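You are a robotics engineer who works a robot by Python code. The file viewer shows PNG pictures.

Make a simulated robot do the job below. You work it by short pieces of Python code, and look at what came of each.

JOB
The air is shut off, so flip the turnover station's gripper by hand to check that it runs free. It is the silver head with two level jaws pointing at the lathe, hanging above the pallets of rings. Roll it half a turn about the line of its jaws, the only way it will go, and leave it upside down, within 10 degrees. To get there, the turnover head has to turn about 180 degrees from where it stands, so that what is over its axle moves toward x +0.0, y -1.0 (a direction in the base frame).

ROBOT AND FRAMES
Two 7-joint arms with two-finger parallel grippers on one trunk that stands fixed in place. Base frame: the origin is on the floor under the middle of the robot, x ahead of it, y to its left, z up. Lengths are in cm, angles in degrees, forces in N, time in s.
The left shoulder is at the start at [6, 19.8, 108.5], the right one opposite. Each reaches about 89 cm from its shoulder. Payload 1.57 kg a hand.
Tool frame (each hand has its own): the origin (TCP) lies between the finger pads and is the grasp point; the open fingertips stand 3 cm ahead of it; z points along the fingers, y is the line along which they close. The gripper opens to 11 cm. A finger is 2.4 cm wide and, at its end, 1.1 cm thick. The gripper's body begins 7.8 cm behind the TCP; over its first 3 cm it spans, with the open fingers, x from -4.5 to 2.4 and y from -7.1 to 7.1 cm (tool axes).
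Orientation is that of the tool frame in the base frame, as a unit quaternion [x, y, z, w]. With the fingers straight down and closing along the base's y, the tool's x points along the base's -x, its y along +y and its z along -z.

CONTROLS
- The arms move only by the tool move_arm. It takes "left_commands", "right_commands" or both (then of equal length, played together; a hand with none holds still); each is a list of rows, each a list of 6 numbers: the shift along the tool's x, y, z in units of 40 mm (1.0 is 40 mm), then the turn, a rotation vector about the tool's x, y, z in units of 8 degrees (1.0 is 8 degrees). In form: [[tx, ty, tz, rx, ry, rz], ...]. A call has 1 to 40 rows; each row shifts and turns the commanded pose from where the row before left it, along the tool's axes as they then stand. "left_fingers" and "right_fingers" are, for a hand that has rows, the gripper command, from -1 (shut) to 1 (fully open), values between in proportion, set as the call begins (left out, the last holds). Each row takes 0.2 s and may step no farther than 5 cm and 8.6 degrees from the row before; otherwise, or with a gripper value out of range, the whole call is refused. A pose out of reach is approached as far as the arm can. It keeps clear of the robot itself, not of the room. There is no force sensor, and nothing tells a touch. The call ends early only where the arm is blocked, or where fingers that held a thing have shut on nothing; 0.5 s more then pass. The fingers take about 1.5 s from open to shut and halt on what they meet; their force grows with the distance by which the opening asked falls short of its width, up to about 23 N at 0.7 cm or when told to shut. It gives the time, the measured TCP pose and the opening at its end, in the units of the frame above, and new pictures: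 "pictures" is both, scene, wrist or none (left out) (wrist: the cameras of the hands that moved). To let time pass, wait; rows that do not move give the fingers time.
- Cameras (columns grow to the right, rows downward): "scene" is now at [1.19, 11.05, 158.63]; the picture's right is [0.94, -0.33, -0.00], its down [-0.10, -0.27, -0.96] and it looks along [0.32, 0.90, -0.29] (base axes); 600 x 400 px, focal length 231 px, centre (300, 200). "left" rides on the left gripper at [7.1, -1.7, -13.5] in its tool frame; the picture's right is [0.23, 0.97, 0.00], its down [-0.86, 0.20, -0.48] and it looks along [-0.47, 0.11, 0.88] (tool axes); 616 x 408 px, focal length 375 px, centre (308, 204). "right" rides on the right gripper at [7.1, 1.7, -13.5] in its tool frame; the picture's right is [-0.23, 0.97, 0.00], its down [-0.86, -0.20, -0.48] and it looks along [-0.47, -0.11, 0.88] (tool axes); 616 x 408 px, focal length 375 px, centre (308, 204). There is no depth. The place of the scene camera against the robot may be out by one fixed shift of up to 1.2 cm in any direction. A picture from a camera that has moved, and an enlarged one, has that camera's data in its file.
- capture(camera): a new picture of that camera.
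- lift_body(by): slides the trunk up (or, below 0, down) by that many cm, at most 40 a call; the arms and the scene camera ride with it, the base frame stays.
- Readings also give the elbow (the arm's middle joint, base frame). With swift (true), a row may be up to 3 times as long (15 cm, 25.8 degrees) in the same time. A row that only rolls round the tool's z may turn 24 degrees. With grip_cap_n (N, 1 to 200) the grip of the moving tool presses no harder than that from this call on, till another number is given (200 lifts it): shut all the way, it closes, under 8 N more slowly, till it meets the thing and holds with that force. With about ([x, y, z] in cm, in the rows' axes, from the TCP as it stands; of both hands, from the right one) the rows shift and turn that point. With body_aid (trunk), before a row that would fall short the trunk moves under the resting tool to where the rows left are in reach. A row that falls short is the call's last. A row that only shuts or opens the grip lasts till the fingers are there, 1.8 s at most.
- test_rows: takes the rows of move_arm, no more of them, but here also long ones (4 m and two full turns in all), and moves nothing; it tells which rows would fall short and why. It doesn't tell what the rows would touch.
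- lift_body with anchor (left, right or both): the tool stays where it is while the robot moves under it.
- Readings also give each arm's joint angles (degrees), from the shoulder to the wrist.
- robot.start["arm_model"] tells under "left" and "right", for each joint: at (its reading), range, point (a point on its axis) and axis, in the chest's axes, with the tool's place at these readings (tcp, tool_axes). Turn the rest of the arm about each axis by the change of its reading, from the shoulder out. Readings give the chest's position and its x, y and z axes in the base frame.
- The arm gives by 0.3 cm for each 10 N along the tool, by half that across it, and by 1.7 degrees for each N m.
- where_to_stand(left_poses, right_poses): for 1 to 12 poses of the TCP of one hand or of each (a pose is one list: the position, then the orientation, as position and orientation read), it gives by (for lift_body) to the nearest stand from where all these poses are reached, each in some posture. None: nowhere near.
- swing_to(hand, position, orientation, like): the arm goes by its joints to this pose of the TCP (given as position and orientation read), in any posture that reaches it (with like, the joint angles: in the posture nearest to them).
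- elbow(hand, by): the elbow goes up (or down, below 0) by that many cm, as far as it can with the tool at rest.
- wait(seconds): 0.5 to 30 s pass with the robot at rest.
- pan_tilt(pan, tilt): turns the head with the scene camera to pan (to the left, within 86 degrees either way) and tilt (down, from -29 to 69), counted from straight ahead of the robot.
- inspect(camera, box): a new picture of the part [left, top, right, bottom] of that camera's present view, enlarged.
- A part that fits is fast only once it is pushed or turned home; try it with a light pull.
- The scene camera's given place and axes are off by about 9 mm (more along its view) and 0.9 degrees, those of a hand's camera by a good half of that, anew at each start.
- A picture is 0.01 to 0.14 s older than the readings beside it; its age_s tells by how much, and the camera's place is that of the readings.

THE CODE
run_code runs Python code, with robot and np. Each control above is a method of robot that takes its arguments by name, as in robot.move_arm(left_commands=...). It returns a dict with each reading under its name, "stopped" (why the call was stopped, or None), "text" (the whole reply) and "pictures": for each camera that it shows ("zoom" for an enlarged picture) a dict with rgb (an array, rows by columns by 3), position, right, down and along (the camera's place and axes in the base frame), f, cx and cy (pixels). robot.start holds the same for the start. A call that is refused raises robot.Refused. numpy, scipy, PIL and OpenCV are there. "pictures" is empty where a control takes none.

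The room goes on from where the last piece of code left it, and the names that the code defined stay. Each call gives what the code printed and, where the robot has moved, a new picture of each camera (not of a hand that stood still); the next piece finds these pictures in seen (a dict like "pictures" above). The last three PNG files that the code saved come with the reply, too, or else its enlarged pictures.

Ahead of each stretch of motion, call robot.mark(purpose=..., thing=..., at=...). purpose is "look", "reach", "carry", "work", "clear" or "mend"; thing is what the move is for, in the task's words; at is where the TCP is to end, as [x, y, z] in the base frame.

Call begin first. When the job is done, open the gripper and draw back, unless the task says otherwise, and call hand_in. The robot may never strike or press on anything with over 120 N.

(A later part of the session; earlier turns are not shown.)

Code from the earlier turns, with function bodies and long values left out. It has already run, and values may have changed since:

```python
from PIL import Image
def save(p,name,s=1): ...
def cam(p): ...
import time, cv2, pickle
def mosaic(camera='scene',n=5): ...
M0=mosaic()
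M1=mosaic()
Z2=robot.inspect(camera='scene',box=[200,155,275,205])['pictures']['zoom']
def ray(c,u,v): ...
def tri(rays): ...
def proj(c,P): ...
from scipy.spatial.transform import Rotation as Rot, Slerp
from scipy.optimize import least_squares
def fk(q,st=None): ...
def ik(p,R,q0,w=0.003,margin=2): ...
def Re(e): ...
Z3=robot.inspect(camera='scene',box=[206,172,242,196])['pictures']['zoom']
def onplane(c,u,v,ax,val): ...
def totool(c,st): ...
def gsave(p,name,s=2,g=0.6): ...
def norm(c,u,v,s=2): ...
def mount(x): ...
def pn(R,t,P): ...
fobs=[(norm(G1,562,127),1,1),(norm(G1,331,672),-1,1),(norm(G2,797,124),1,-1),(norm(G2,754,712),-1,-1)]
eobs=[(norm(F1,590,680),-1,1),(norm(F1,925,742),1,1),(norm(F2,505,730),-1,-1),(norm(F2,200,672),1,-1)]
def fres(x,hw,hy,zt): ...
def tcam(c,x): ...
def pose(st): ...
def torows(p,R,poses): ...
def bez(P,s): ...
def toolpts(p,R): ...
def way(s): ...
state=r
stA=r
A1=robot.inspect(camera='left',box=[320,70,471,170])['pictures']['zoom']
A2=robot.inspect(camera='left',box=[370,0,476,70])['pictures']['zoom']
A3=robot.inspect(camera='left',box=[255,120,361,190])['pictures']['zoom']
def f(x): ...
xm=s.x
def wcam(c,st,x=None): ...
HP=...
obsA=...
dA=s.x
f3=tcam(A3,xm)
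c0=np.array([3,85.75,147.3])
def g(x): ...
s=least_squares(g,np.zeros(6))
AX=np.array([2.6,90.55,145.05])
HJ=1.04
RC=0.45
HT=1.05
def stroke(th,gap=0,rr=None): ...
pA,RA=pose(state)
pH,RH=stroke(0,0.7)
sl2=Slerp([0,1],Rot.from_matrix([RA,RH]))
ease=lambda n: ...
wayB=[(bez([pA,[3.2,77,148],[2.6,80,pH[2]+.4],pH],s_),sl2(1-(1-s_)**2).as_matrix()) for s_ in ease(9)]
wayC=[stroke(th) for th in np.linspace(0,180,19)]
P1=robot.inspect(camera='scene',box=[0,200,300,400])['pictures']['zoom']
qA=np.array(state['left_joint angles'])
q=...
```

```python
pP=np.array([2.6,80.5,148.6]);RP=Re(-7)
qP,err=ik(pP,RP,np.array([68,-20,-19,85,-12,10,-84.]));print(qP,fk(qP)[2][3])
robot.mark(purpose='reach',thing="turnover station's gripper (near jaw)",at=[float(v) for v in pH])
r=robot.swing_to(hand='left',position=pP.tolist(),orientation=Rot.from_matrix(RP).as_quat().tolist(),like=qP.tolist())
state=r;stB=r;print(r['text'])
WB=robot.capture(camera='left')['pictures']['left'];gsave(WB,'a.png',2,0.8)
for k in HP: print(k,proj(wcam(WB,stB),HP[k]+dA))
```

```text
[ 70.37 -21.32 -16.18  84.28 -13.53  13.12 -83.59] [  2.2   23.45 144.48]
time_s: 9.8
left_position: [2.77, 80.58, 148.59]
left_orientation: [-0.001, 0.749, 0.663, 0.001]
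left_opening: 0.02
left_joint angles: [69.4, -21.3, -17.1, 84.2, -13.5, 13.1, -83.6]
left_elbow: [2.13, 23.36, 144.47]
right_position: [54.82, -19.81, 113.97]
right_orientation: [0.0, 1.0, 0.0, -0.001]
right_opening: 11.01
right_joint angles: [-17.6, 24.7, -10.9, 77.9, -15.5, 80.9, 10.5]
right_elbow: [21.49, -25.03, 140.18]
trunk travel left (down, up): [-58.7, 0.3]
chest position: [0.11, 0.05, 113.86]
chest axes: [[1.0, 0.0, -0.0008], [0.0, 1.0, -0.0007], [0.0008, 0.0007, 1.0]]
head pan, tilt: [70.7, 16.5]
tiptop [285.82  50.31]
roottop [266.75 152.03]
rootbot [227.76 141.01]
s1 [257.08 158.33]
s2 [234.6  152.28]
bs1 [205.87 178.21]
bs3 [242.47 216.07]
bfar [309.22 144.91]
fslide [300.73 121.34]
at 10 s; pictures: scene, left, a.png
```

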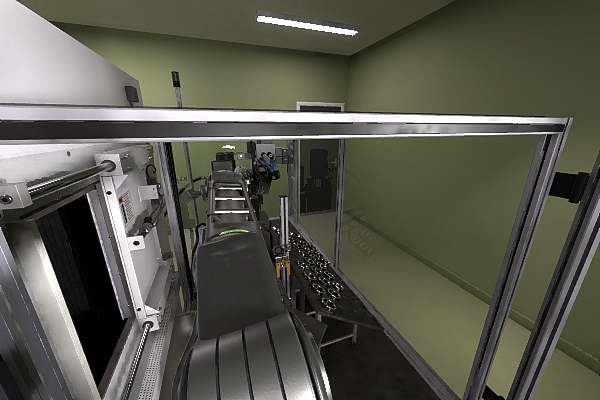

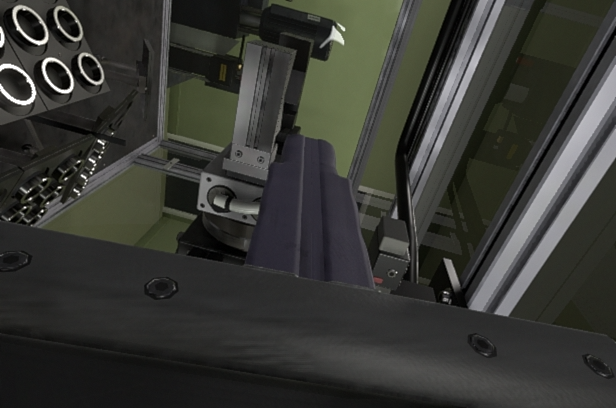

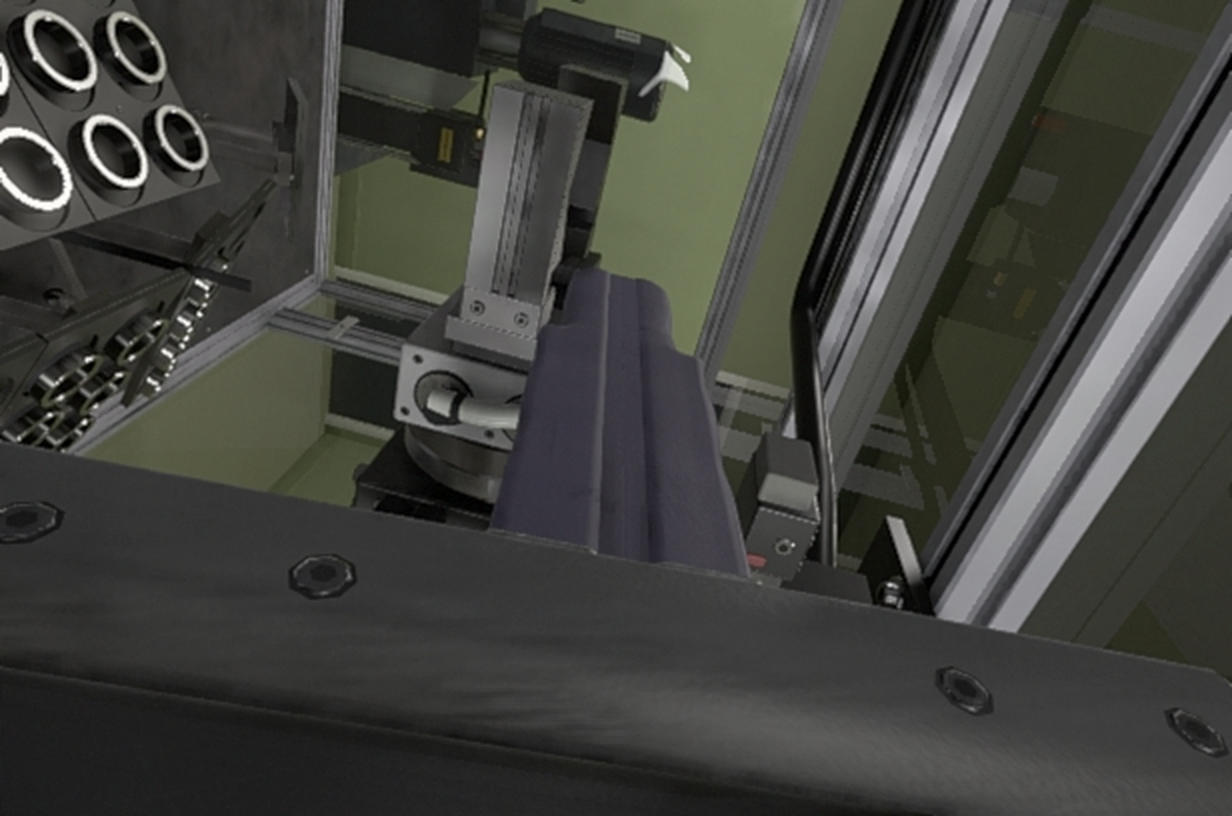

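```python
B1=robot.inspect(camera='left',box=[180,123,331,223])['pictures']['zoom'];gsave(B1,'a.png',2,0.8)
B2=robot.inspect(camera='left',box=[200,25,366,135])['pictures']['zoom'];gsave(B2,'b.png',2,0.55)
```

```text
at 10 s; pictures: a.png, b.png
```

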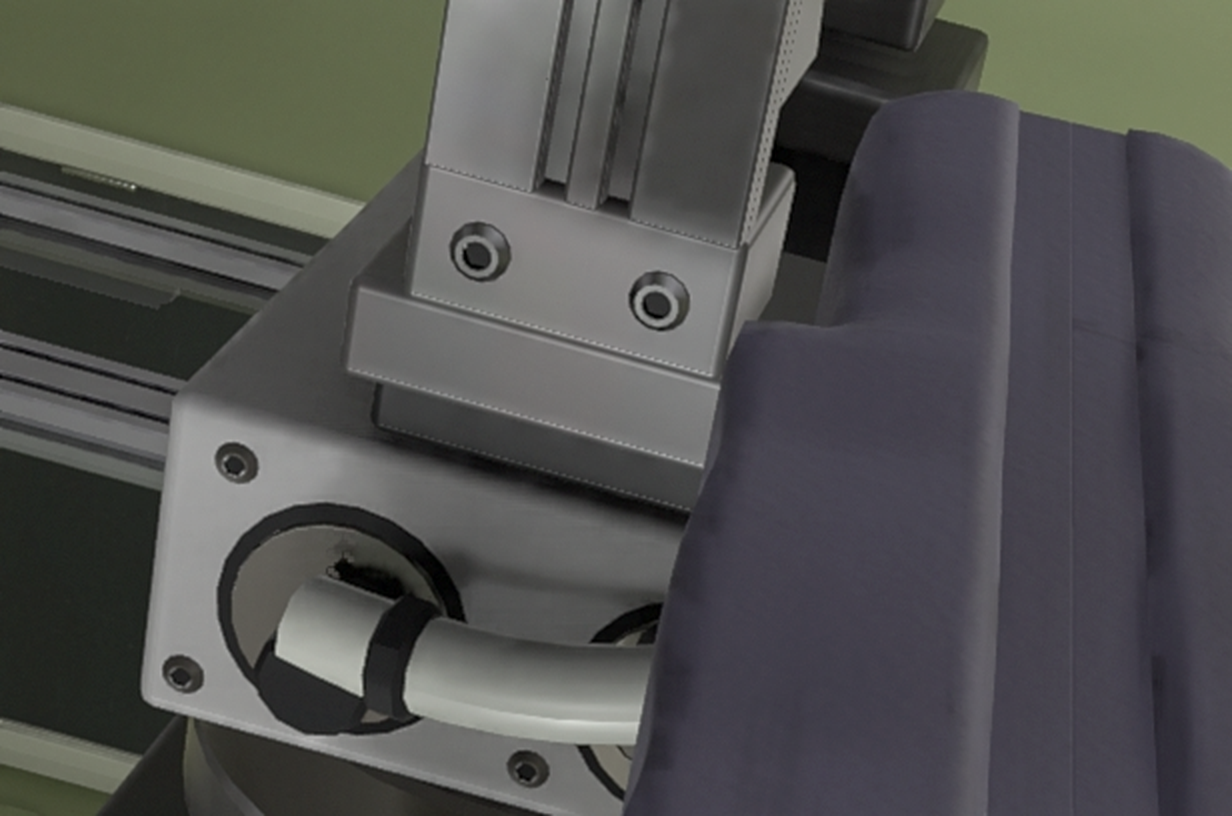

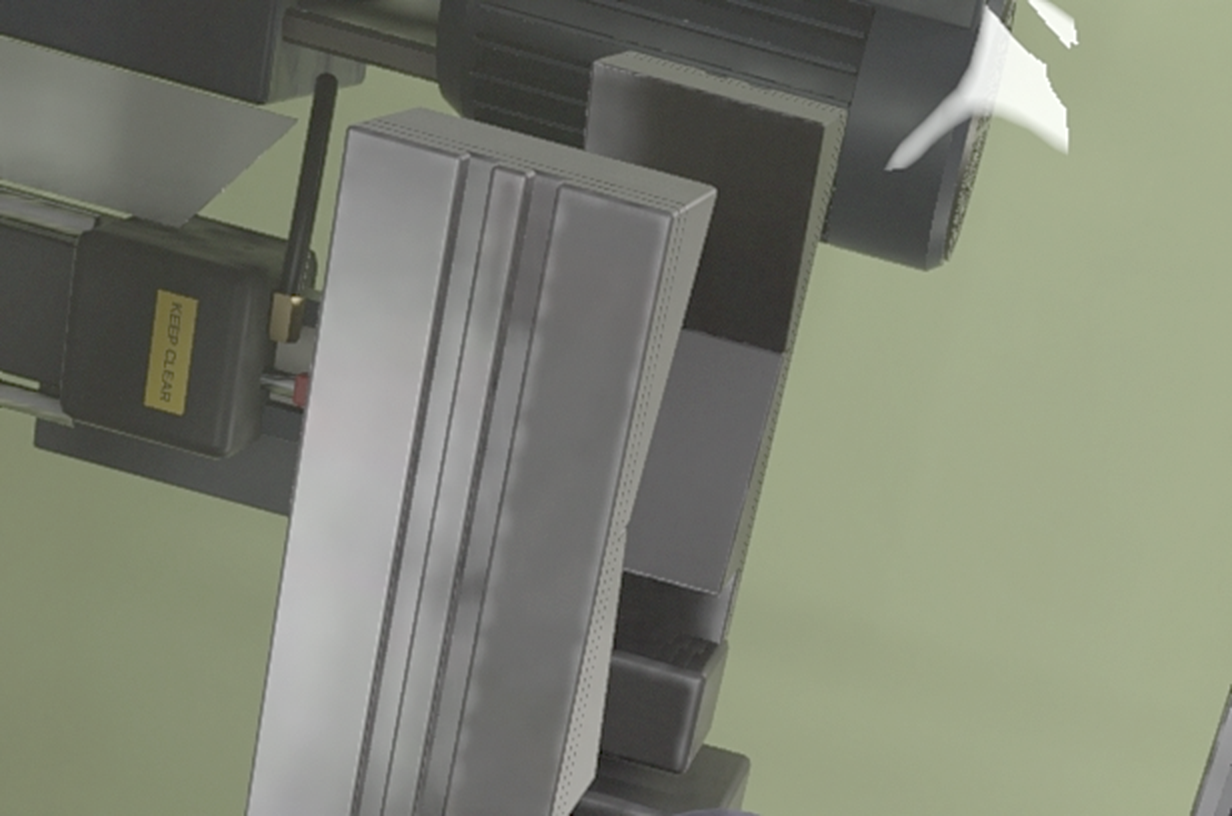

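```python
obsB={'tiptop':(B2,672,215),'roottop':(B1,740,249),'rootbot':(B1,425,164),'s1':(B1,658,302),'s2':(B1,479,254),'bs1':(B1,236,463),'bs3':(B1,528,770)}
for k in obsB:
    a=obsA[k];b=obsB[k]
    print(k,*tri([ray(wcam(a[0],stA),a[1]/2,a[2]/2),ray(wcam(b[0],stB),b[1]/2,b[2]/2)]),HP[k]+dA)
# jaw model: x from the tip, radial, tangential
def model(m):
    Ro,Ri,h,L=m
    return {'n_o_t':[0,-Ro,h],'n_o_b':[0,-Ro,-h],'n_i_t':[0,-Ri,h],'n_i_b':[0,-Ri,-h],'f_o_t':[0,Ro,h],'f_o_b':[0,Ro,-h],'f_i_t':[0,Ri,h],'f_i_b':[0,Ri,-h],'n_r_t':[L,-Ro,h],'n_r_b':[L,-Ro,-h],'f_r_t':[L,Ro,h],'f_r_b':[L,Ro,-h]}
OB=[('n_o_t',B2,672,215),('n_o_b',B2,348,128),('n_i_t',B2,717,187),('n_i_b',B2,418,107),('f_i_b',B2,593,62),('f_o_b',B2,631,50),('f_i_t',B2,823,124),('f_o_t',B2,847,107),('n_r_t',B1,740,249),('n_r_b',B1,425,164)]
OA=[('n_o_t',A2,994,152),('n_r_t',A1,742,302),('n_r_b',A1,464,187)]
def hp(o,th,P): return o+Rot.from_rotvec([np.radians(th),0,0]).apply(P)
def g(x):
    M=model(x[3:7]);res=[]
    for k,c,u,v in OB: res+=list((proj(wcam(c,stB),hp(x[:3],x[7],M[k]))*2-[u,v])/2)
    for k,c,u,v in OA: res+=list((proj(wcam(c,stA),hp(x[:3]+x[8:11],x[7],M[k]))*2-[u,v])/3)
    return np.r_[res,x[8:11]/0.1,(x[6]-4.97)/0.05,x[7]/1]
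s=least_squares(g,np.r_[-1.35,90.55,145.05,5,3.3,1.04,4.97,0,0,0,0]);print(s.x,s.fun.round(1));fitB=s.x
```

```text
tiptop [ -1.28  85.83 146.19] [0.11170853353990516, 0.11170853353990363] [ -1.34  85.55 146.07]
roottop [  3.67  85.79 146.21] [0.09728711401730816, 0.09728711401731373] [  3.63  85.6  146.11]
rootbot [  3.7   85.87 144.12] [0.11001808869564597, 0.11001808869565469] [  3.62  85.6  144.04]
s1 [  4.19  85.85 145.75] [0.10394292244876632, 0.10394292244878246] [  4.11  85.6  145.68]
s2 [  4.21  85.88 144.55] [0.10985767125201157, 0.1098576712519579] [  4.12  85.6  144.47]
bs1 [  6.54  86.59 142.93] [0.10287130818589349, 0.10287130818586115] [  6.41  86.3  142.91]
bs3 [  8.32  86.54 145.34] [0.10149303339698458, 0.10149303339696782] [  8.19  86.3  145.33]
[ -1.2   90.82 145.2    4.93   3.12   1.04   4.98  -0.29  -0.16  -0.04  -0.16] [ 0.5  0.1  0.1 -0.7 -0.1  0.6  0.9  0.1  0.4 -0.9 -0.3  0.2  0.2 -0.5 -0.5  1.1 -0.8  0.2 -0.6 -0.2  0.2  0.5 -0.2 -0.2  0.1 -0.3 -1.6 -0.4 -1.6  0.1 -0.3]
at 10 s; pictures: none, as the robot has not moved
```

```python
AX=np.array([2.7,90.8,145.18])
S=lambda th,gap=0:stroke(th,gap,4.15)
pB,RB=pose(state);pC,RC_=S(0)
sl3=Slerp([0,1],Rot.from_matrix([RB,RC_]))
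app=[(bez([pB,[2.7,pC[1]-.3,148.4],[2.7,pC[1]+.1,148.3],pC],s_),sl3(s_).as_matrix()) for s_ in (0.06,0.18,0.35,0.56,0.8,1.0)]
ths=list(np.arange(6,61,6.))+[63]
rows=torows(pB,RB,app+[S(t) for t in ths])
print(robot.test_rows(left_commands=torows(pB,RB,app+[S(t) for t in np.arange(6,181,6.)]))['text'])
robot.mark(purpose='work',thing="turnover station's gripper (roll it half a turn)",at=[float(v) for v in S(180)[0]])
r=robot.move_arm(left_commands=rows)
state=r;stC=r;print(r['text'],S(63)[0])
def overlay(st,th,name='a.png',box=None,o=None):
    c=robot.capture(camera='left')['pictures']['left'] if box is None else robot.inspect(camera='left',box=box)['pictures']['zoom']
    im=cv2.resize(np.clip(255*(np.asarray(c['rgb'])/255.)**0.65,0,255).astype(np.uint8),None,fx=2,fy=2,interpolation=cv2.INTER_CUBIC)
    for k,P in model(fitB[3:7]).items():
        u,v=proj(wcam(c,st),hp(fitB[:3] if o is None else o,th,P))*2
        cv2.circle(im,(int(u),int(v)),3,(255,0,0) if k[0]=='n' else (0,255,255),-1);print(k,round(u),round(v),end='; ')
    Image.fromarray(im).save(name);return c
WC=overlay(stC,63)
```

```text
rows 17 max step 0.9924074171182333 1.8000000000000018
rows 36 max step 0.9924074171182333 1.8000000000000085
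every row is in reach
time_s: 13.7
left_position: [2.55, 84.69, 142.36]
left_orientation: [0.0, 0.62, 0.785, -0.002]
left_opening: 0.02
left_joint angles: [76.4, -11.5, -16.5, 99.0, -7.4, -31.5, -85.1]
left_elbow: [4.46, 28.15, 143.51]
right_position: [54.81, -19.84, 113.97]
right_orientation: [0.0, 1.0, 0.0, -0.001]
right_opening: 11.01
right_joint angles: [-17.6, 24.7, -10.9, 77.9, -15.5, 80.9, 10.5]
right_elbow: [21.49, -25.03, 140.18]
left joints allow a turn about the tool's z of: [100.0, -360.0]
trunk travel left (down, up): [-58.7, 0.3]
chest position: [0.1, -0.0, 113.85]
chest axes: [[1.0, 0.0, -0.0007], [0.0, 1.0, -0.0003], [0.0007, 0.0003, 1.0]]
head pan, tilt: [70.7, 16.5] [  2.7   84.96 142.18]
n_o_t 567 139; n_o_b 509 111; n_i_t 634 145; n_i_b 576 119; f_o_t 844 166; f_o_b 787 145; f_i_t 806 162; f_i_b 749 140; n_r_t 524 363; n_r_b 477 324; f_r_t 785 326; f_r_b 737 299;
at 14 s; pictures: scene, left, a.png
```

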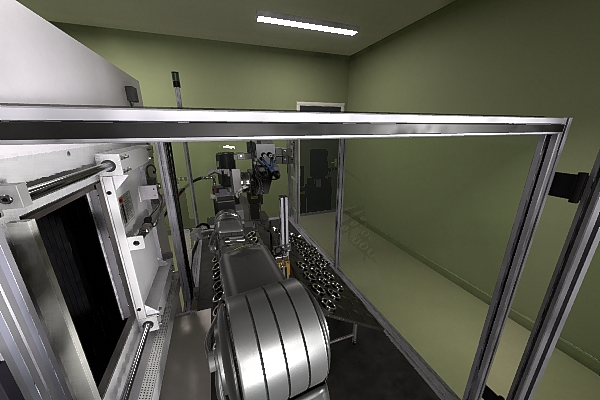

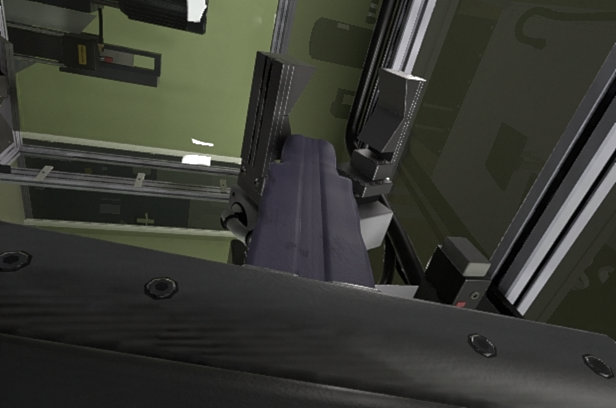

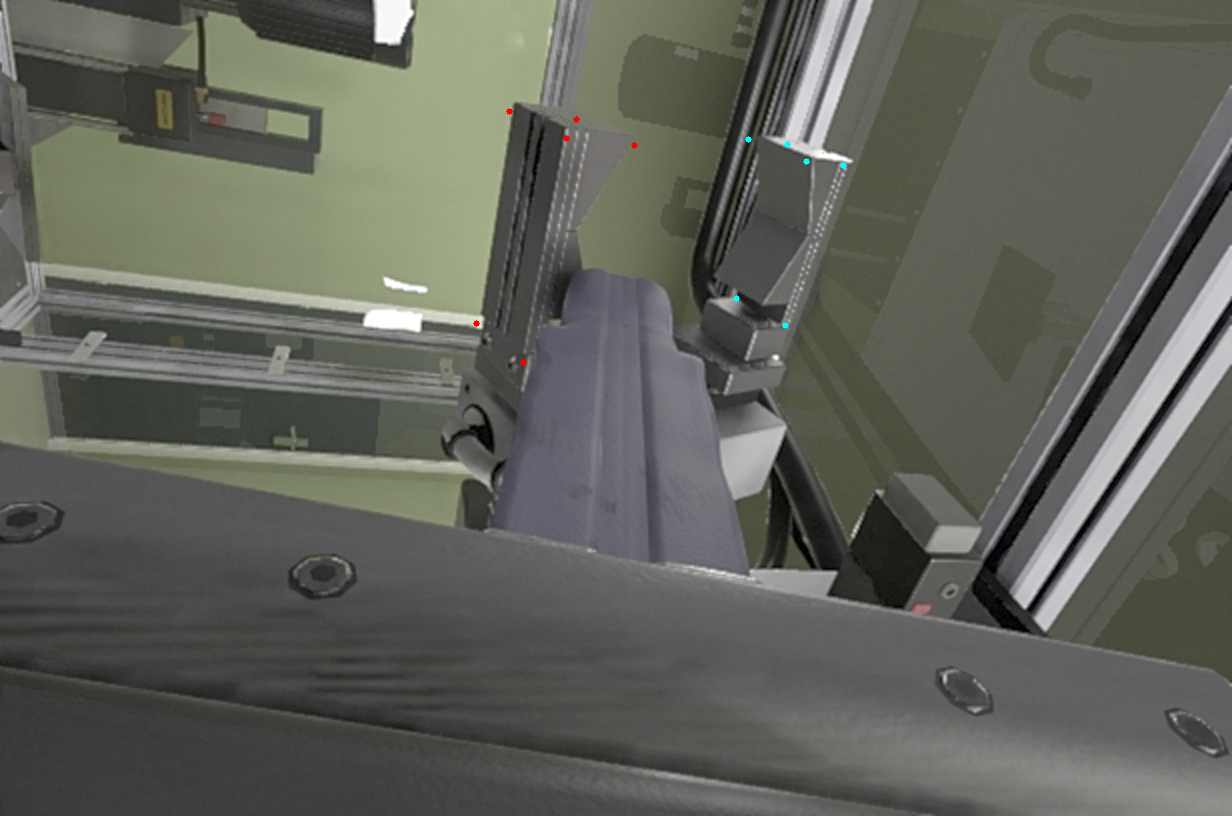

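```python
C1=overlay(stC,63,box=[240,35,436,165])
```

```text
n_o_t 272 215; n_o_b 93 130; n_i_t 485 236; n_i_b 302 155; f_o_t 1143 300; f_o_b 966 234; f_i_t 1024 289; f_i_b 845 220; n_r_t 137 918; n_r_b -10 796; f_r_t 958 803; f_r_b 807 718;
at 14 s; pictures: a.png
```

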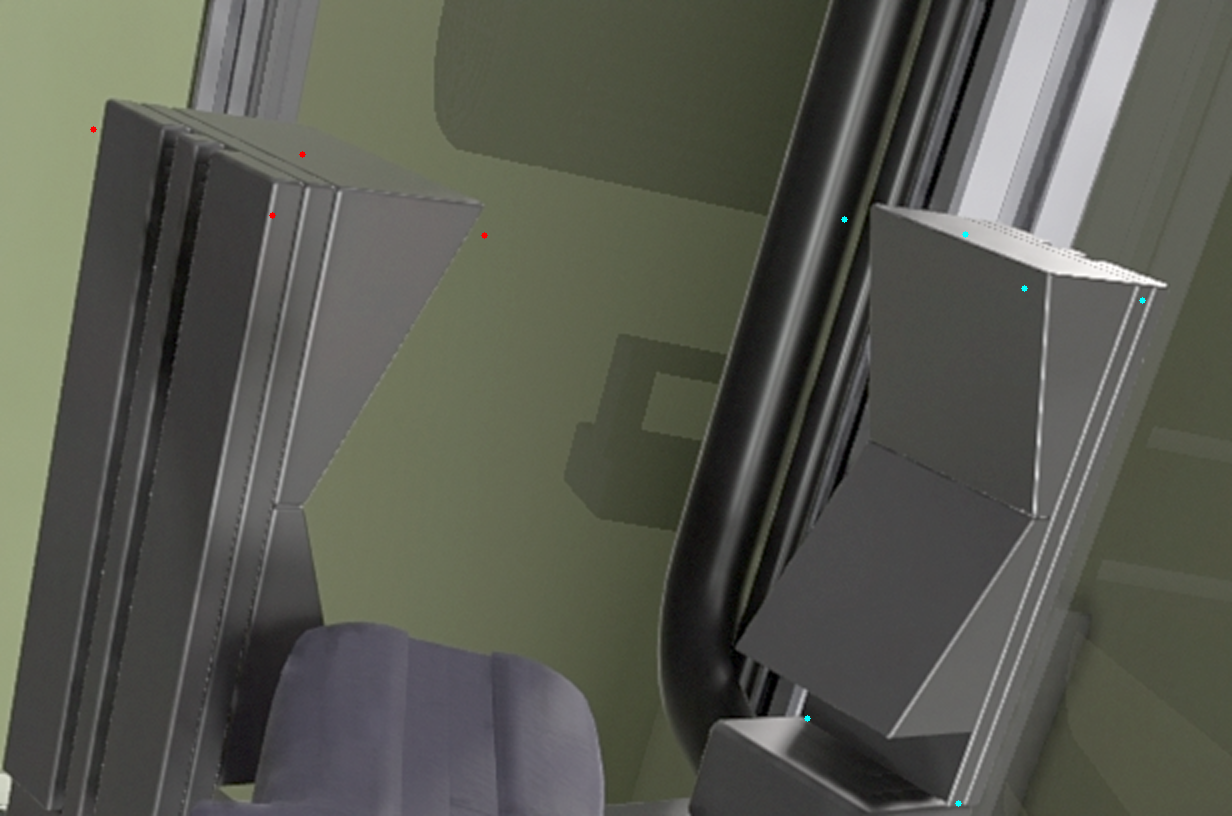

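```python
def fithead(c,st,O,th0):
    M=model(fitB[3:7])
    def g(x): return np.concatenate([proj(wcam(c,st),hp(x[:3],x[3],M[k]))*2-[u,v] for k,u,v in O])
    s=least_squares(g,np.r_[fitB[:3],th0]);print('fit',s.x,s.fun.round(1));return s.x
fC=fithead(C1,stC,[('n_o_t',274,182),('n_o_b',107,99),('n_i_t',486,204),('n_i_b',305,124),('f_o_t',1168,286),('f_i_t',1047,273),('f_i_b',873,204)],63)
def tipinhead(st,fx):
    p,R=pose(st);Q=Rot.from_rotvec([-np.radians(fx[3]),0,0])
    for t in([0,-1.05,2.6],[0,-.65,3],[0,0,3],[0,.65,3],[0,1.05,2.6]): print(t,Q.apply(p+R@t-fx[:3]))
tipinhead(stC,fC)
print(np.degrees(Rot.from_matrix(pose(stC)[1]@S(63)[1].T).as_rotvec()))
```

```text
fit [ -1.37  90.9  145.31  65.04] [-3.  -2.6 -4.8 -0.6  2.2  1.2  9.1  3.6  1.2  0.1 -1.1 -1.5 -3.4  0.1]
[0, -1.05, 2.6] [ 3.91 -4.5   1.7 ]
[0, -0.65, 3] [ 3.91 -3.94  1.63]
[0, 0, 3] [ 3.92 -3.43  2.03]
[0, 0.65, 3] [ 3.92 -2.92  2.44]
[0, 1.05, 2.6] [ 3.92 -2.85  3.  ]
[0.5  0.14 0.18]
at 14 s; pictures: none, as the robot has not moved
```

```python
fC=fithead(C1,stC,[('n_o_t',274,182),('n_o_b',107,99),('n_i_t',486,204),('f_o_t',1168,286),('f_i_t',1047,273),('f_i_b',873,204)],63)
tipinhead(stC,fC)
def soverlay(th,name='b.png'):
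    c=robot.inspect(camera='scene',box=[195,158,276,212])['pictures']['zoom']
    im=cv2.resize(np.clip(255*(np.asarray(c['rgb'])/255.)**0.65,0,255).astype(np.uint8),None,fx=2,fy=2,interpolation=cv2.INTER_CUBIC)
    Q=Rot.from_rotvec(np.radians([0.19,-0.44,1.29]))
    for k,P in model(fitB[3:7]).items():
        X=HP['tiptop']+Q.apply(hp(np.zeros(3),th,P)-model(fitB[3:7])['n_o_t'])
        u,v=proj(c,X)*2
        cv2.circle(im,(int(u),int(v)),3,(255,0,0) if k[0]=='n' else (0,255,255),-1)
    Image.fromarray(im).save(name);return c
SC=soverlay(63)
```

```text
fit [ -1.35  91.03 145.37  65.4 ] [-1.3 -2.8 -0.   0.2  2.8  1.3  1.3  1.2 -1.3 -0.7 -1.6  1.4]
[0, -1.05, 2.6] [ 3.89 -4.6   1.82]
[0, -0.65, 3] [ 3.89 -4.04  1.75]
[0, 0, 3] [ 3.89 -3.53  2.15]
[0, 0.65, 3] [ 3.9  -3.01  2.55]
[0, 1.05, 2.6] [ 3.9  -2.95  3.11]
at 14 s; pictures: b.png
```

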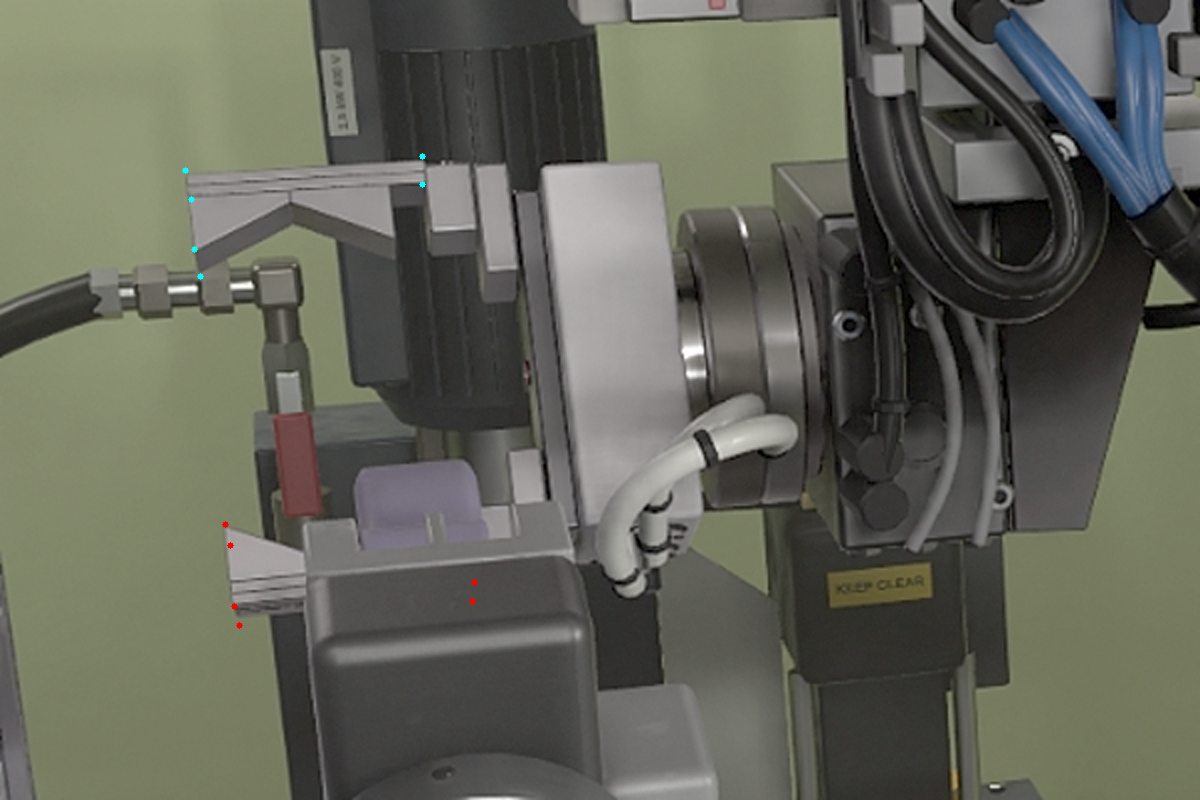

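```python
AX=np.array([2.65,90.9,145.25])
p,R=pose(state)
ths=[66]+list(np.arange(71,156,6.))+[160,164,167,169]
rows=torows(p,R,[S(t) for t in ths])
print(robot.test_rows(left_commands=rows)['text'])
r=robot.move_arm(left_commands=rows)
state=r;stD=r;print(r['text'],S(169)[0])
WD=overlay(stD,172);SD=soverlay(172)
```

```text
rows 20 max step 0.6358973759669131 1.8000000000000074
every row is in reach
time_s: 18.2
left_position: [2.69, 93.51, 140.29]
left_orientation: [0.002, 0.392, 0.92, 0.0]
left_opening: 0.02
left_joint angles: [80.5, 24.6, -19.9, 69.9, 3.6, -67.5, -80.0]
left_elbow: [7.45, 43.89, 133.15]
right_position: [54.8, -19.74, 113.91]
right_orientation: [0.0, 1.0, -0.001, -0.001]
right_opening: 11.01
right_joint angles: [-17.6, 24.7, -10.9, 77.9, -15.5, 80.9, 10.4]
right_elbow: [21.49, -25.03, 140.18]
left joints allow a turn about the tool's z of: [100.0, -270.0]
trunk travel left (down, up): [-58.7, 0.3]
chest position: [0.07, 0.18, 113.96]
chest axes: [[1.0, 0.0, -0.0009], [0.0, 1.0, -0.0015], [0.0009, 0.0015, 1.0]]
head pan, tilt: [70.7, 16.5] [  2.65  93.23 140.78]
n_o_t 694 153; n_o_b 741 153; n_i_t 767 180; n_i_b 810 178; f_o_t 1224 352; f_o_b 1224 328; f_i_t 1097 304; f_i_b 1111 287; n_r_t 637 361; n_r_b 683 344; f_r_t 1056 595; f_r_b 1074 549;
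at 18 s; pictures: scene, left, a.png, b.png
```

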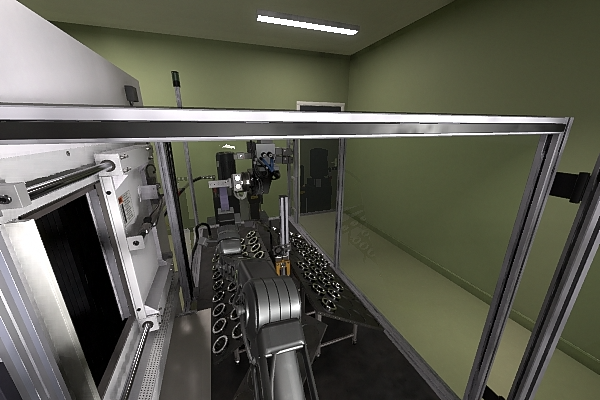

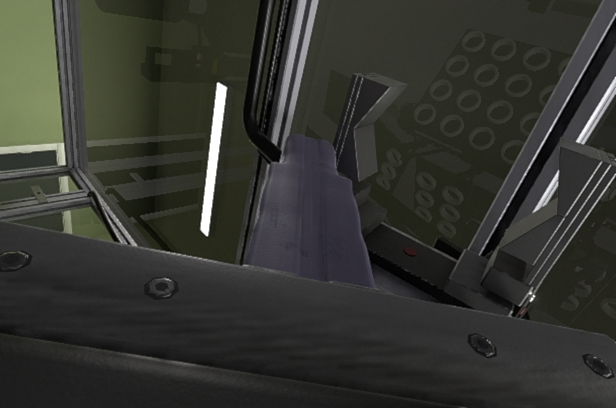

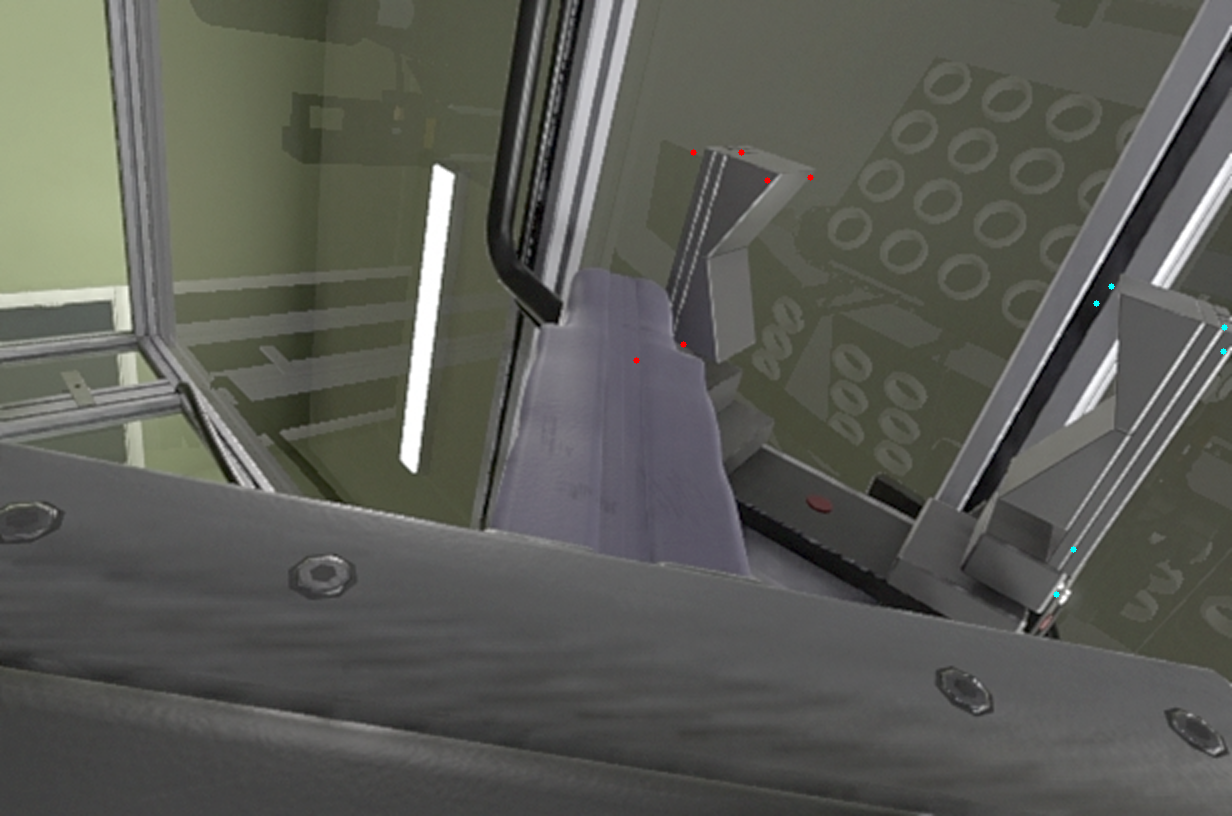

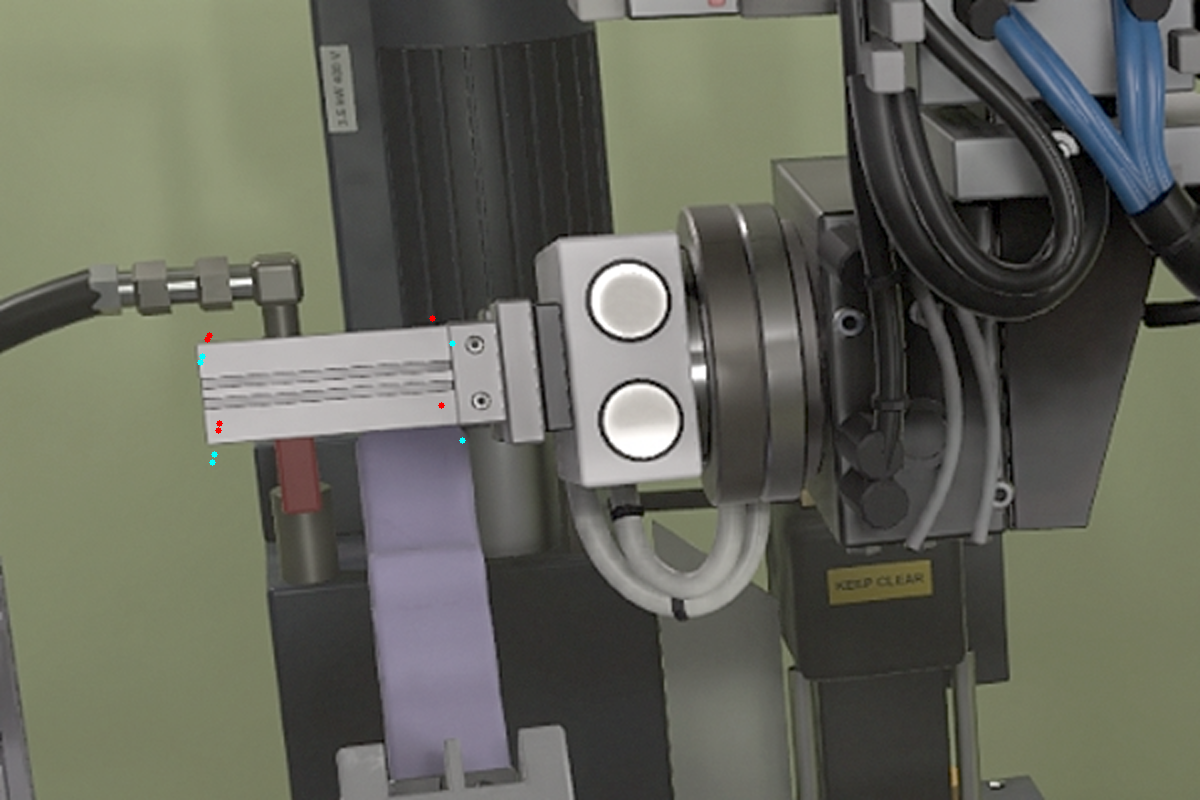

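```python
Qs=Rot.from_rotvec(np.radians([0.19,-0.44,1.29]));Mj=model(fitB[3:7])
def sangle(c,O,th0,ref=None):
    off=np.zeros(2)
    if ref is not None:
        X=onplane(Z2,826/2,399/2,1,86.7);off=proj(c,X)*2-ref
    def g(x): return np.concatenate([proj(c,HP['tiptop']+Qs.apply(hp(np.zeros(3),x[0],Mj[k])-Mj['n_o_t']))*2-off-[u,v] for k,u,v in O])
    s=least_squares(g,[th0]);print('angle',s.x,s.fun.round(1),'off',off);return s.x[0]
sangle(Z2,[('n_o_t',132,478),('n_o_b',143,582),('n_r_t',402,457),('n_r_b',412,561),('f_o_t',135,381)],0,(826,399))
sangle(SD,[('f_o_b',197,346),('f_o_t',208,443),('f_r_b',449,326),('f_r_t',458,424)],170,(849,322))
D1=overlay(stD,168,box=[330,50,616,240])
```

```text
angle [-0.07] [-0.4  1.2  1.8  1.9  0.5 -0.1  1.2 -1.5 -1.3  2.3] off [-0.12  0.08]
angle [167.84] [ 2.  -1.5  2.9  1.7  1.5 -0.6  3.4 -0.7] off [-0.37  0.61]
n_o_t 64 116; n_o_b 158 112; n_i_t 230 176; n_i_b 312 165; f_o_t 1224 534; f_o_b 1203 477; f_i_t 954 437; f_i_b 966 394; n_r_t -59 569; n_r_b 34 528; f_r_t 869 1049; f_r_b 888 946;
at 18 s; pictures: a.png
```

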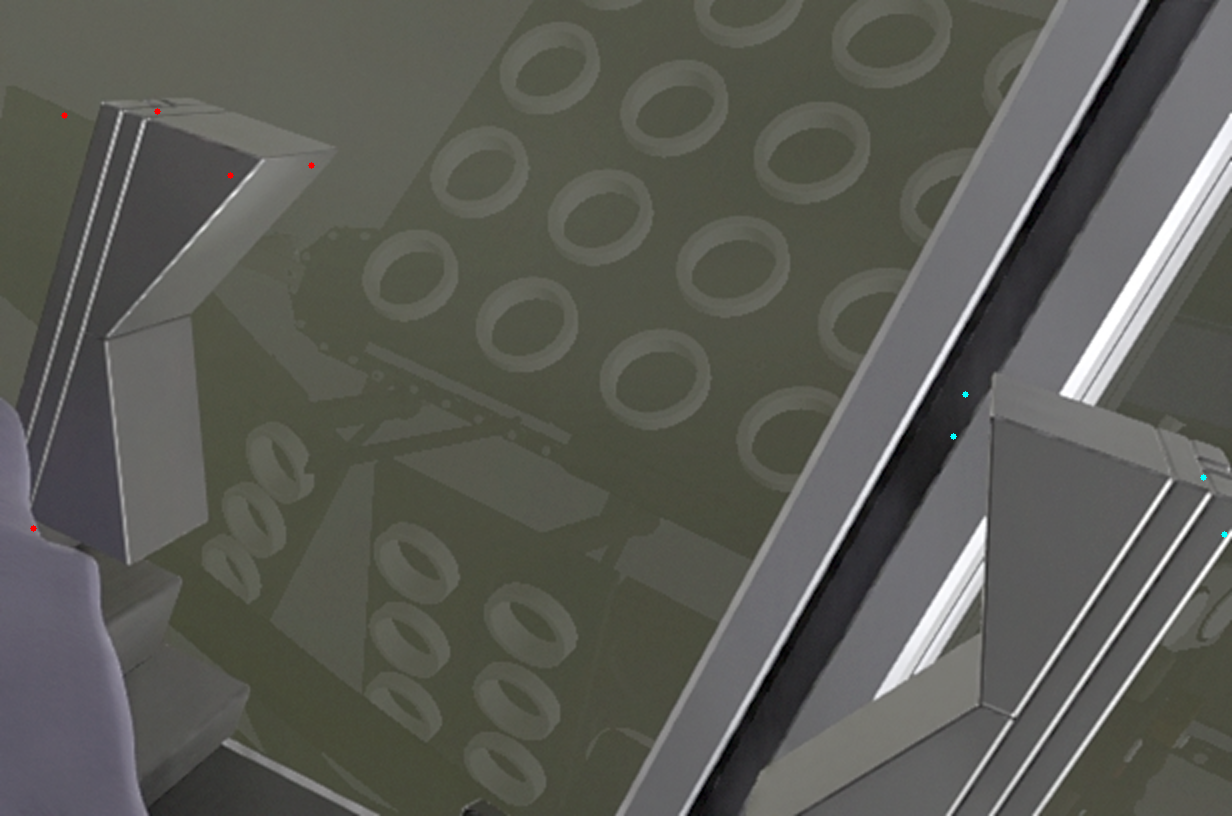

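```python
fD=fithead(D1,stD,[('n_o_t',101,103),('n_o_b',190,98),('n_i_t',265,158),('n_i_b',336,147),('f_i_t',991,415),('f_i_b',995,373)],168)
tipinhead(stD,fD)
print(np.degrees(Rot.from_matrix(pose(stD)[1]@S(169)[1].T).as_rotvec()))
```

```text
fit [ -1.38  90.76 145.6  167.41] [-2.3 -2.2 -3.3 -0.4  1.   1.4  5.4  3.3 -0.6 -1.7 -0.   0.1]
[0, -1.05, 2.6] [ 4.08 -6.15  3.  ]
[0, -0.65, 3] [ 4.08 -6.04  2.44]
[0, 0, 3] [ 4.08 -5.5   2.08]
[0, 0.65, 3] [ 4.08 -4.96  1.72]
[0, 1.05, 2.6] [ 4.08 -4.4   1.84]
[-0.86  0.21 -0.09]
at 18 s; pictures: none, as the robot has not moved
```

```python
pe,Re_=S(169)
poses=[]
for t in (172,176,179.5,182):
    p,R=S(t);poses.append((p+np.array([0,-0.35,0])*(t-169)/13,R))
print(poses[-1][0]+poses[-1][1]@[0,.9,2.9]-(pe+Re_@[0,.9,2.9]))
r=robot.move_arm(left_commands=torows(pe,Re_,poses))
state=r;stE=r;print(r['text'])
SE=soverlay(180)
```

```text
[0.  0.1 0.9]
rows 4 max step 0.26675199775129155 1.1999999999999937
time_s: 19.3
left_position: [2.78, 93.91, 140.99]
left_orientation: [0.004, 0.362, 0.932, 0.001]
left_opening: 0.02
left_joint angles: [81.5, 28.0, -20.0, 64.5, 5.0, -69.2, -79.8]
left_elbow: [7.25, 45.05, 131.93]
right_position: [54.83, -19.7, 113.91]
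right_orientation: [0.0, 1.0, -0.001, -0.001]
right_opening: 11.01
right_joint angles: [-17.5, 24.6, -11.0, 78.0, -15.5, 80.8, 10.3]
right_elbow: [21.49, -25.03, 140.18]
left joints allow a turn about the tool's z of: [100.0, -270.0]
trunk travel left (down, up): [-58.7, 0.3]
chest position: [0.15, 0.22, 113.84]
chest axes: [[1.0, -0.0001, -0.0011], [0.0001, 1.0, -0.0027], [0.0011, 0.0027, 1.0]]
head pan, tilt: [70.7, 16.5]
at 19 s; pictures: scene, left, b.png
```

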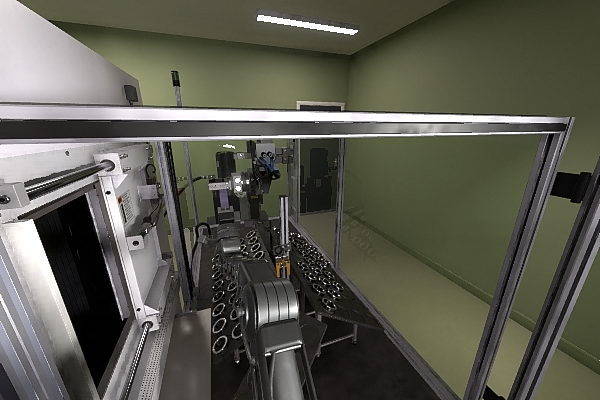

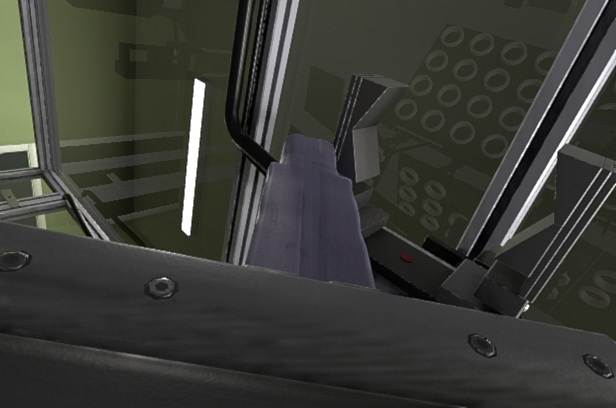

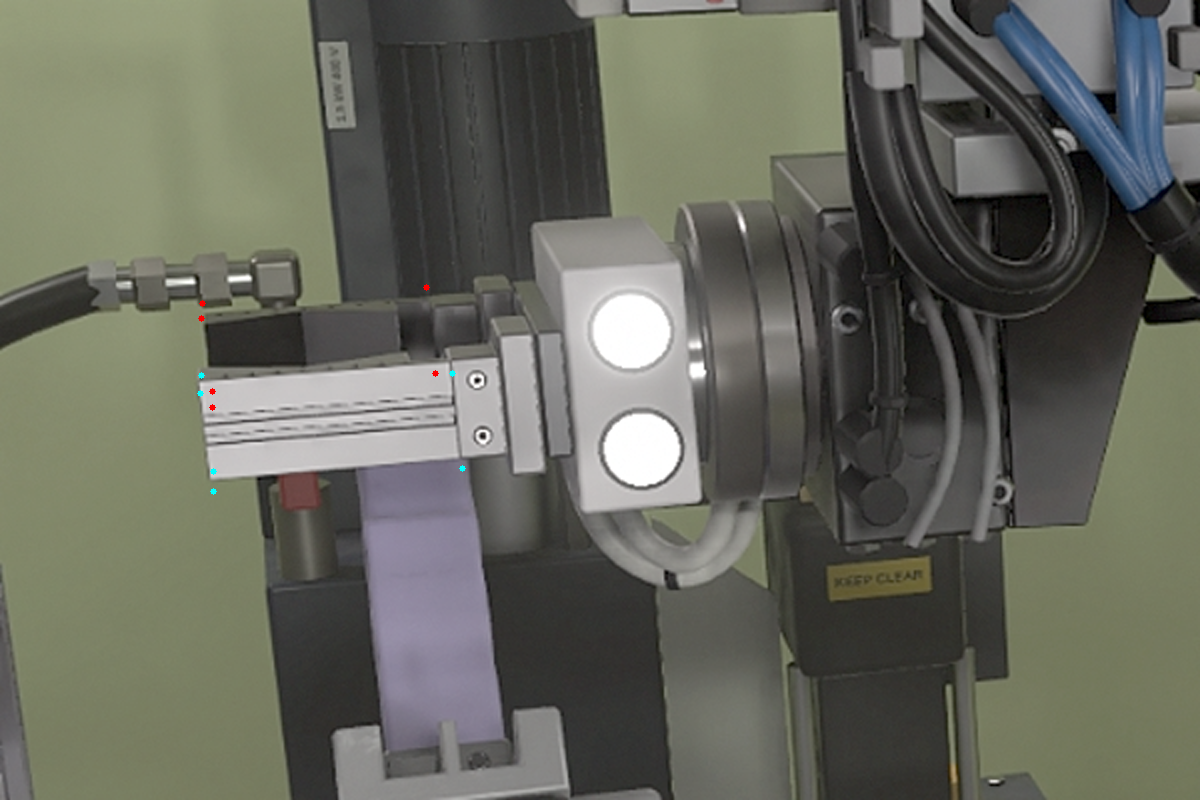

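```python
sangle(SE,[('f_o_b',200,383),('f_o_t',210,479),('f_r_b',450,362),('f_r_t',460,459),('n_o_b',203,309)],177,(847,318))
pE,RE=pose(state);e0=np.degrees(np.arcsin(RE[2,2]))
pF=np.array([2.8,75,133.0])
back=[(bez([pE,pE+[0,-5,-7],[2.8,83,133],pF],s_),Re(e0+(18-e0)*s_)) for s_ in (0.05,0.15,0.28,0.42,0.56,0.7,0.82,0.92,0.98,1)]
q=np.array(state['left_joint angles'])
for p,R in back:
    q,err=ik(p,R,q,margin=1);P=fk(q)[2]
    print(p.round(1),q.round(),round(err,2),'wr',P[5].round(),'el',P[3].round(),'open upper tip',(p+R@[0,6.6,3]).round(1))
rowsF=torows(pE,RE,back);print(robot.test_rows(left_commands=rowsF)['text'])
```

```text
angle [177.68] [-0.  -0.8  2.2  1.6  2.1  0.1  2.2 -0.6  0.4  1. ] off [-0.27  1.85]
[  2.8  93.2 140. ] [ 80.  26. -20.  69.   5. -70. -81.] 0.0 wr [  3.  76. 122.] el [  7.  45. 133.] open upper tip [  2.8  90.5 146.7]
[  2.8  91.6 138.2] [ 79.  22. -20.  78.   3. -72. -81.] 0.0 wr [  3.  74. 122.] el [  7.  43. 135.] open upper tip [  2.8  89.3 145.1]
[  2.8  89.5 136.4] [ 78.  16. -20.  88.   1. -73. -82.] 0.0 wr [  3.  71. 121.] el [  7.  41. 137.] open upper tip [  2.8  87.6 143.4]
[  2.8  87.  135. ] [ 77.  10. -20.  98.  -1. -73. -83.] 0.0 wr [  3.  67. 121.] el [  7.  39. 139.] open upper tip [  2.8  85.7 142.1]
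[  2.8  84.4 134. ] [ 76.   4. -19. 106.  -3. -72. -84.] 0.0 wr [  3.  64. 121.] el [  6.  36. 140.] open upper tip [  2.8  83.6 141.2]
[  2.8  81.7 133.4] [ 76.  -3. -19. 114.  -4. -69. -86.] 0.0 wr [  3.  60. 122.] el [  5.  33. 142.] open upper tip [  2.8  81.4 140.6]
[  2.8  79.1 133.1] [ 76.  -9. -18. 121.  -5. -65. -87.] 0.0 wr [  3.  57. 124.] el [  4.  30. 143.] open upper tip [  2.8  79.3 140.4]
[  2.8  76.9 133. ] [ 76. -15. -17. 126.  -6. -62. -89.] 0.0 wr [  3.  54. 125.] el [  4.  27. 144.] open upper tip [  2.8  77.4 140.3]
[  2.8  75.5 133. ] [ 77. -19. -17. 129.  -6. -59. -90.] 0.0 wr [  3.  52. 125.] el [  3.  25. 144.] open upper tip [  2.8  76.2 140.2]
[  2.8  75.  133. ] [ 77. -20. -17. 129.  -6. -58. -90.] 0.0 wr [  3.  52. 125.] el [  3.  24. 144.] open upper tip [  2.8  75.8 140.2]
rows 10 max step 2.8430722980687397 4.136177477635928
every row is in reach
at 19 s; pictures: scene
```

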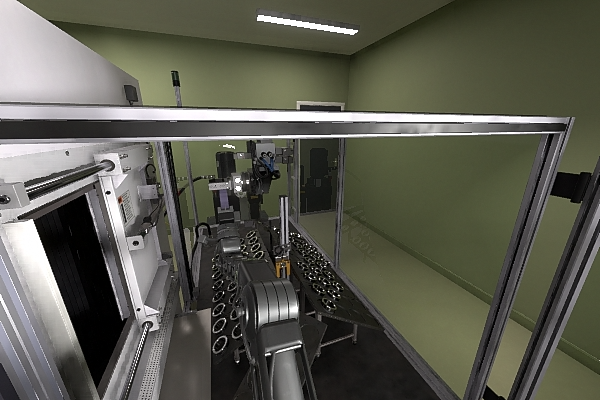

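```python
robot.mark(purpose='clear',thing="turnover station's gripper",at=pF.tolist())
r=robot.move_arm(left_commands=rowsF,left_fingers=1)
state=r;print(r['text'])
SF=soverlay(180)
ov=robot.inspect(camera='scene',box=[120,130,420,330])['pictures']['zoom'];save(ov,'c.png',2)
```

```text
time_s: 22.3
left_position: [2.68, 74.99, 133.09]
left_orientation: [-0.002, 0.583, 0.812, 0.0]
left_opening: 10.96
left_joint angles: [73.8, -19.7, -19.2, 129.2, -6.2, -59.1, -90.5]
left_elbow: [2.84, 23.95, 144.7]
right_position: [54.92, -19.67, 114.05]
right_orientation: [0.0, 1.0, 0.0, -0.001]
right_opening: 11.01
right_joint angles: [-17.6, 24.7, -10.9, 77.9, -15.5, 80.9, 10.5]
right_elbow: [21.49, -25.03, 140.18]
left joints allow a turn about the tool's z of: [90.0, -350.0]
trunk travel left (down, up): [-58.7, 0.3]
chest position: [0.1, 0.0, 113.86]
chest axes: [[1.0, 0.0, -0.0007], [0.0, 1.0, -0.0006], [0.0007, 0.0006, 1.0]]
head pan, tilt: [70.7, 16.5]
at 22 s; pictures: scene, left, b.png, c.png
```

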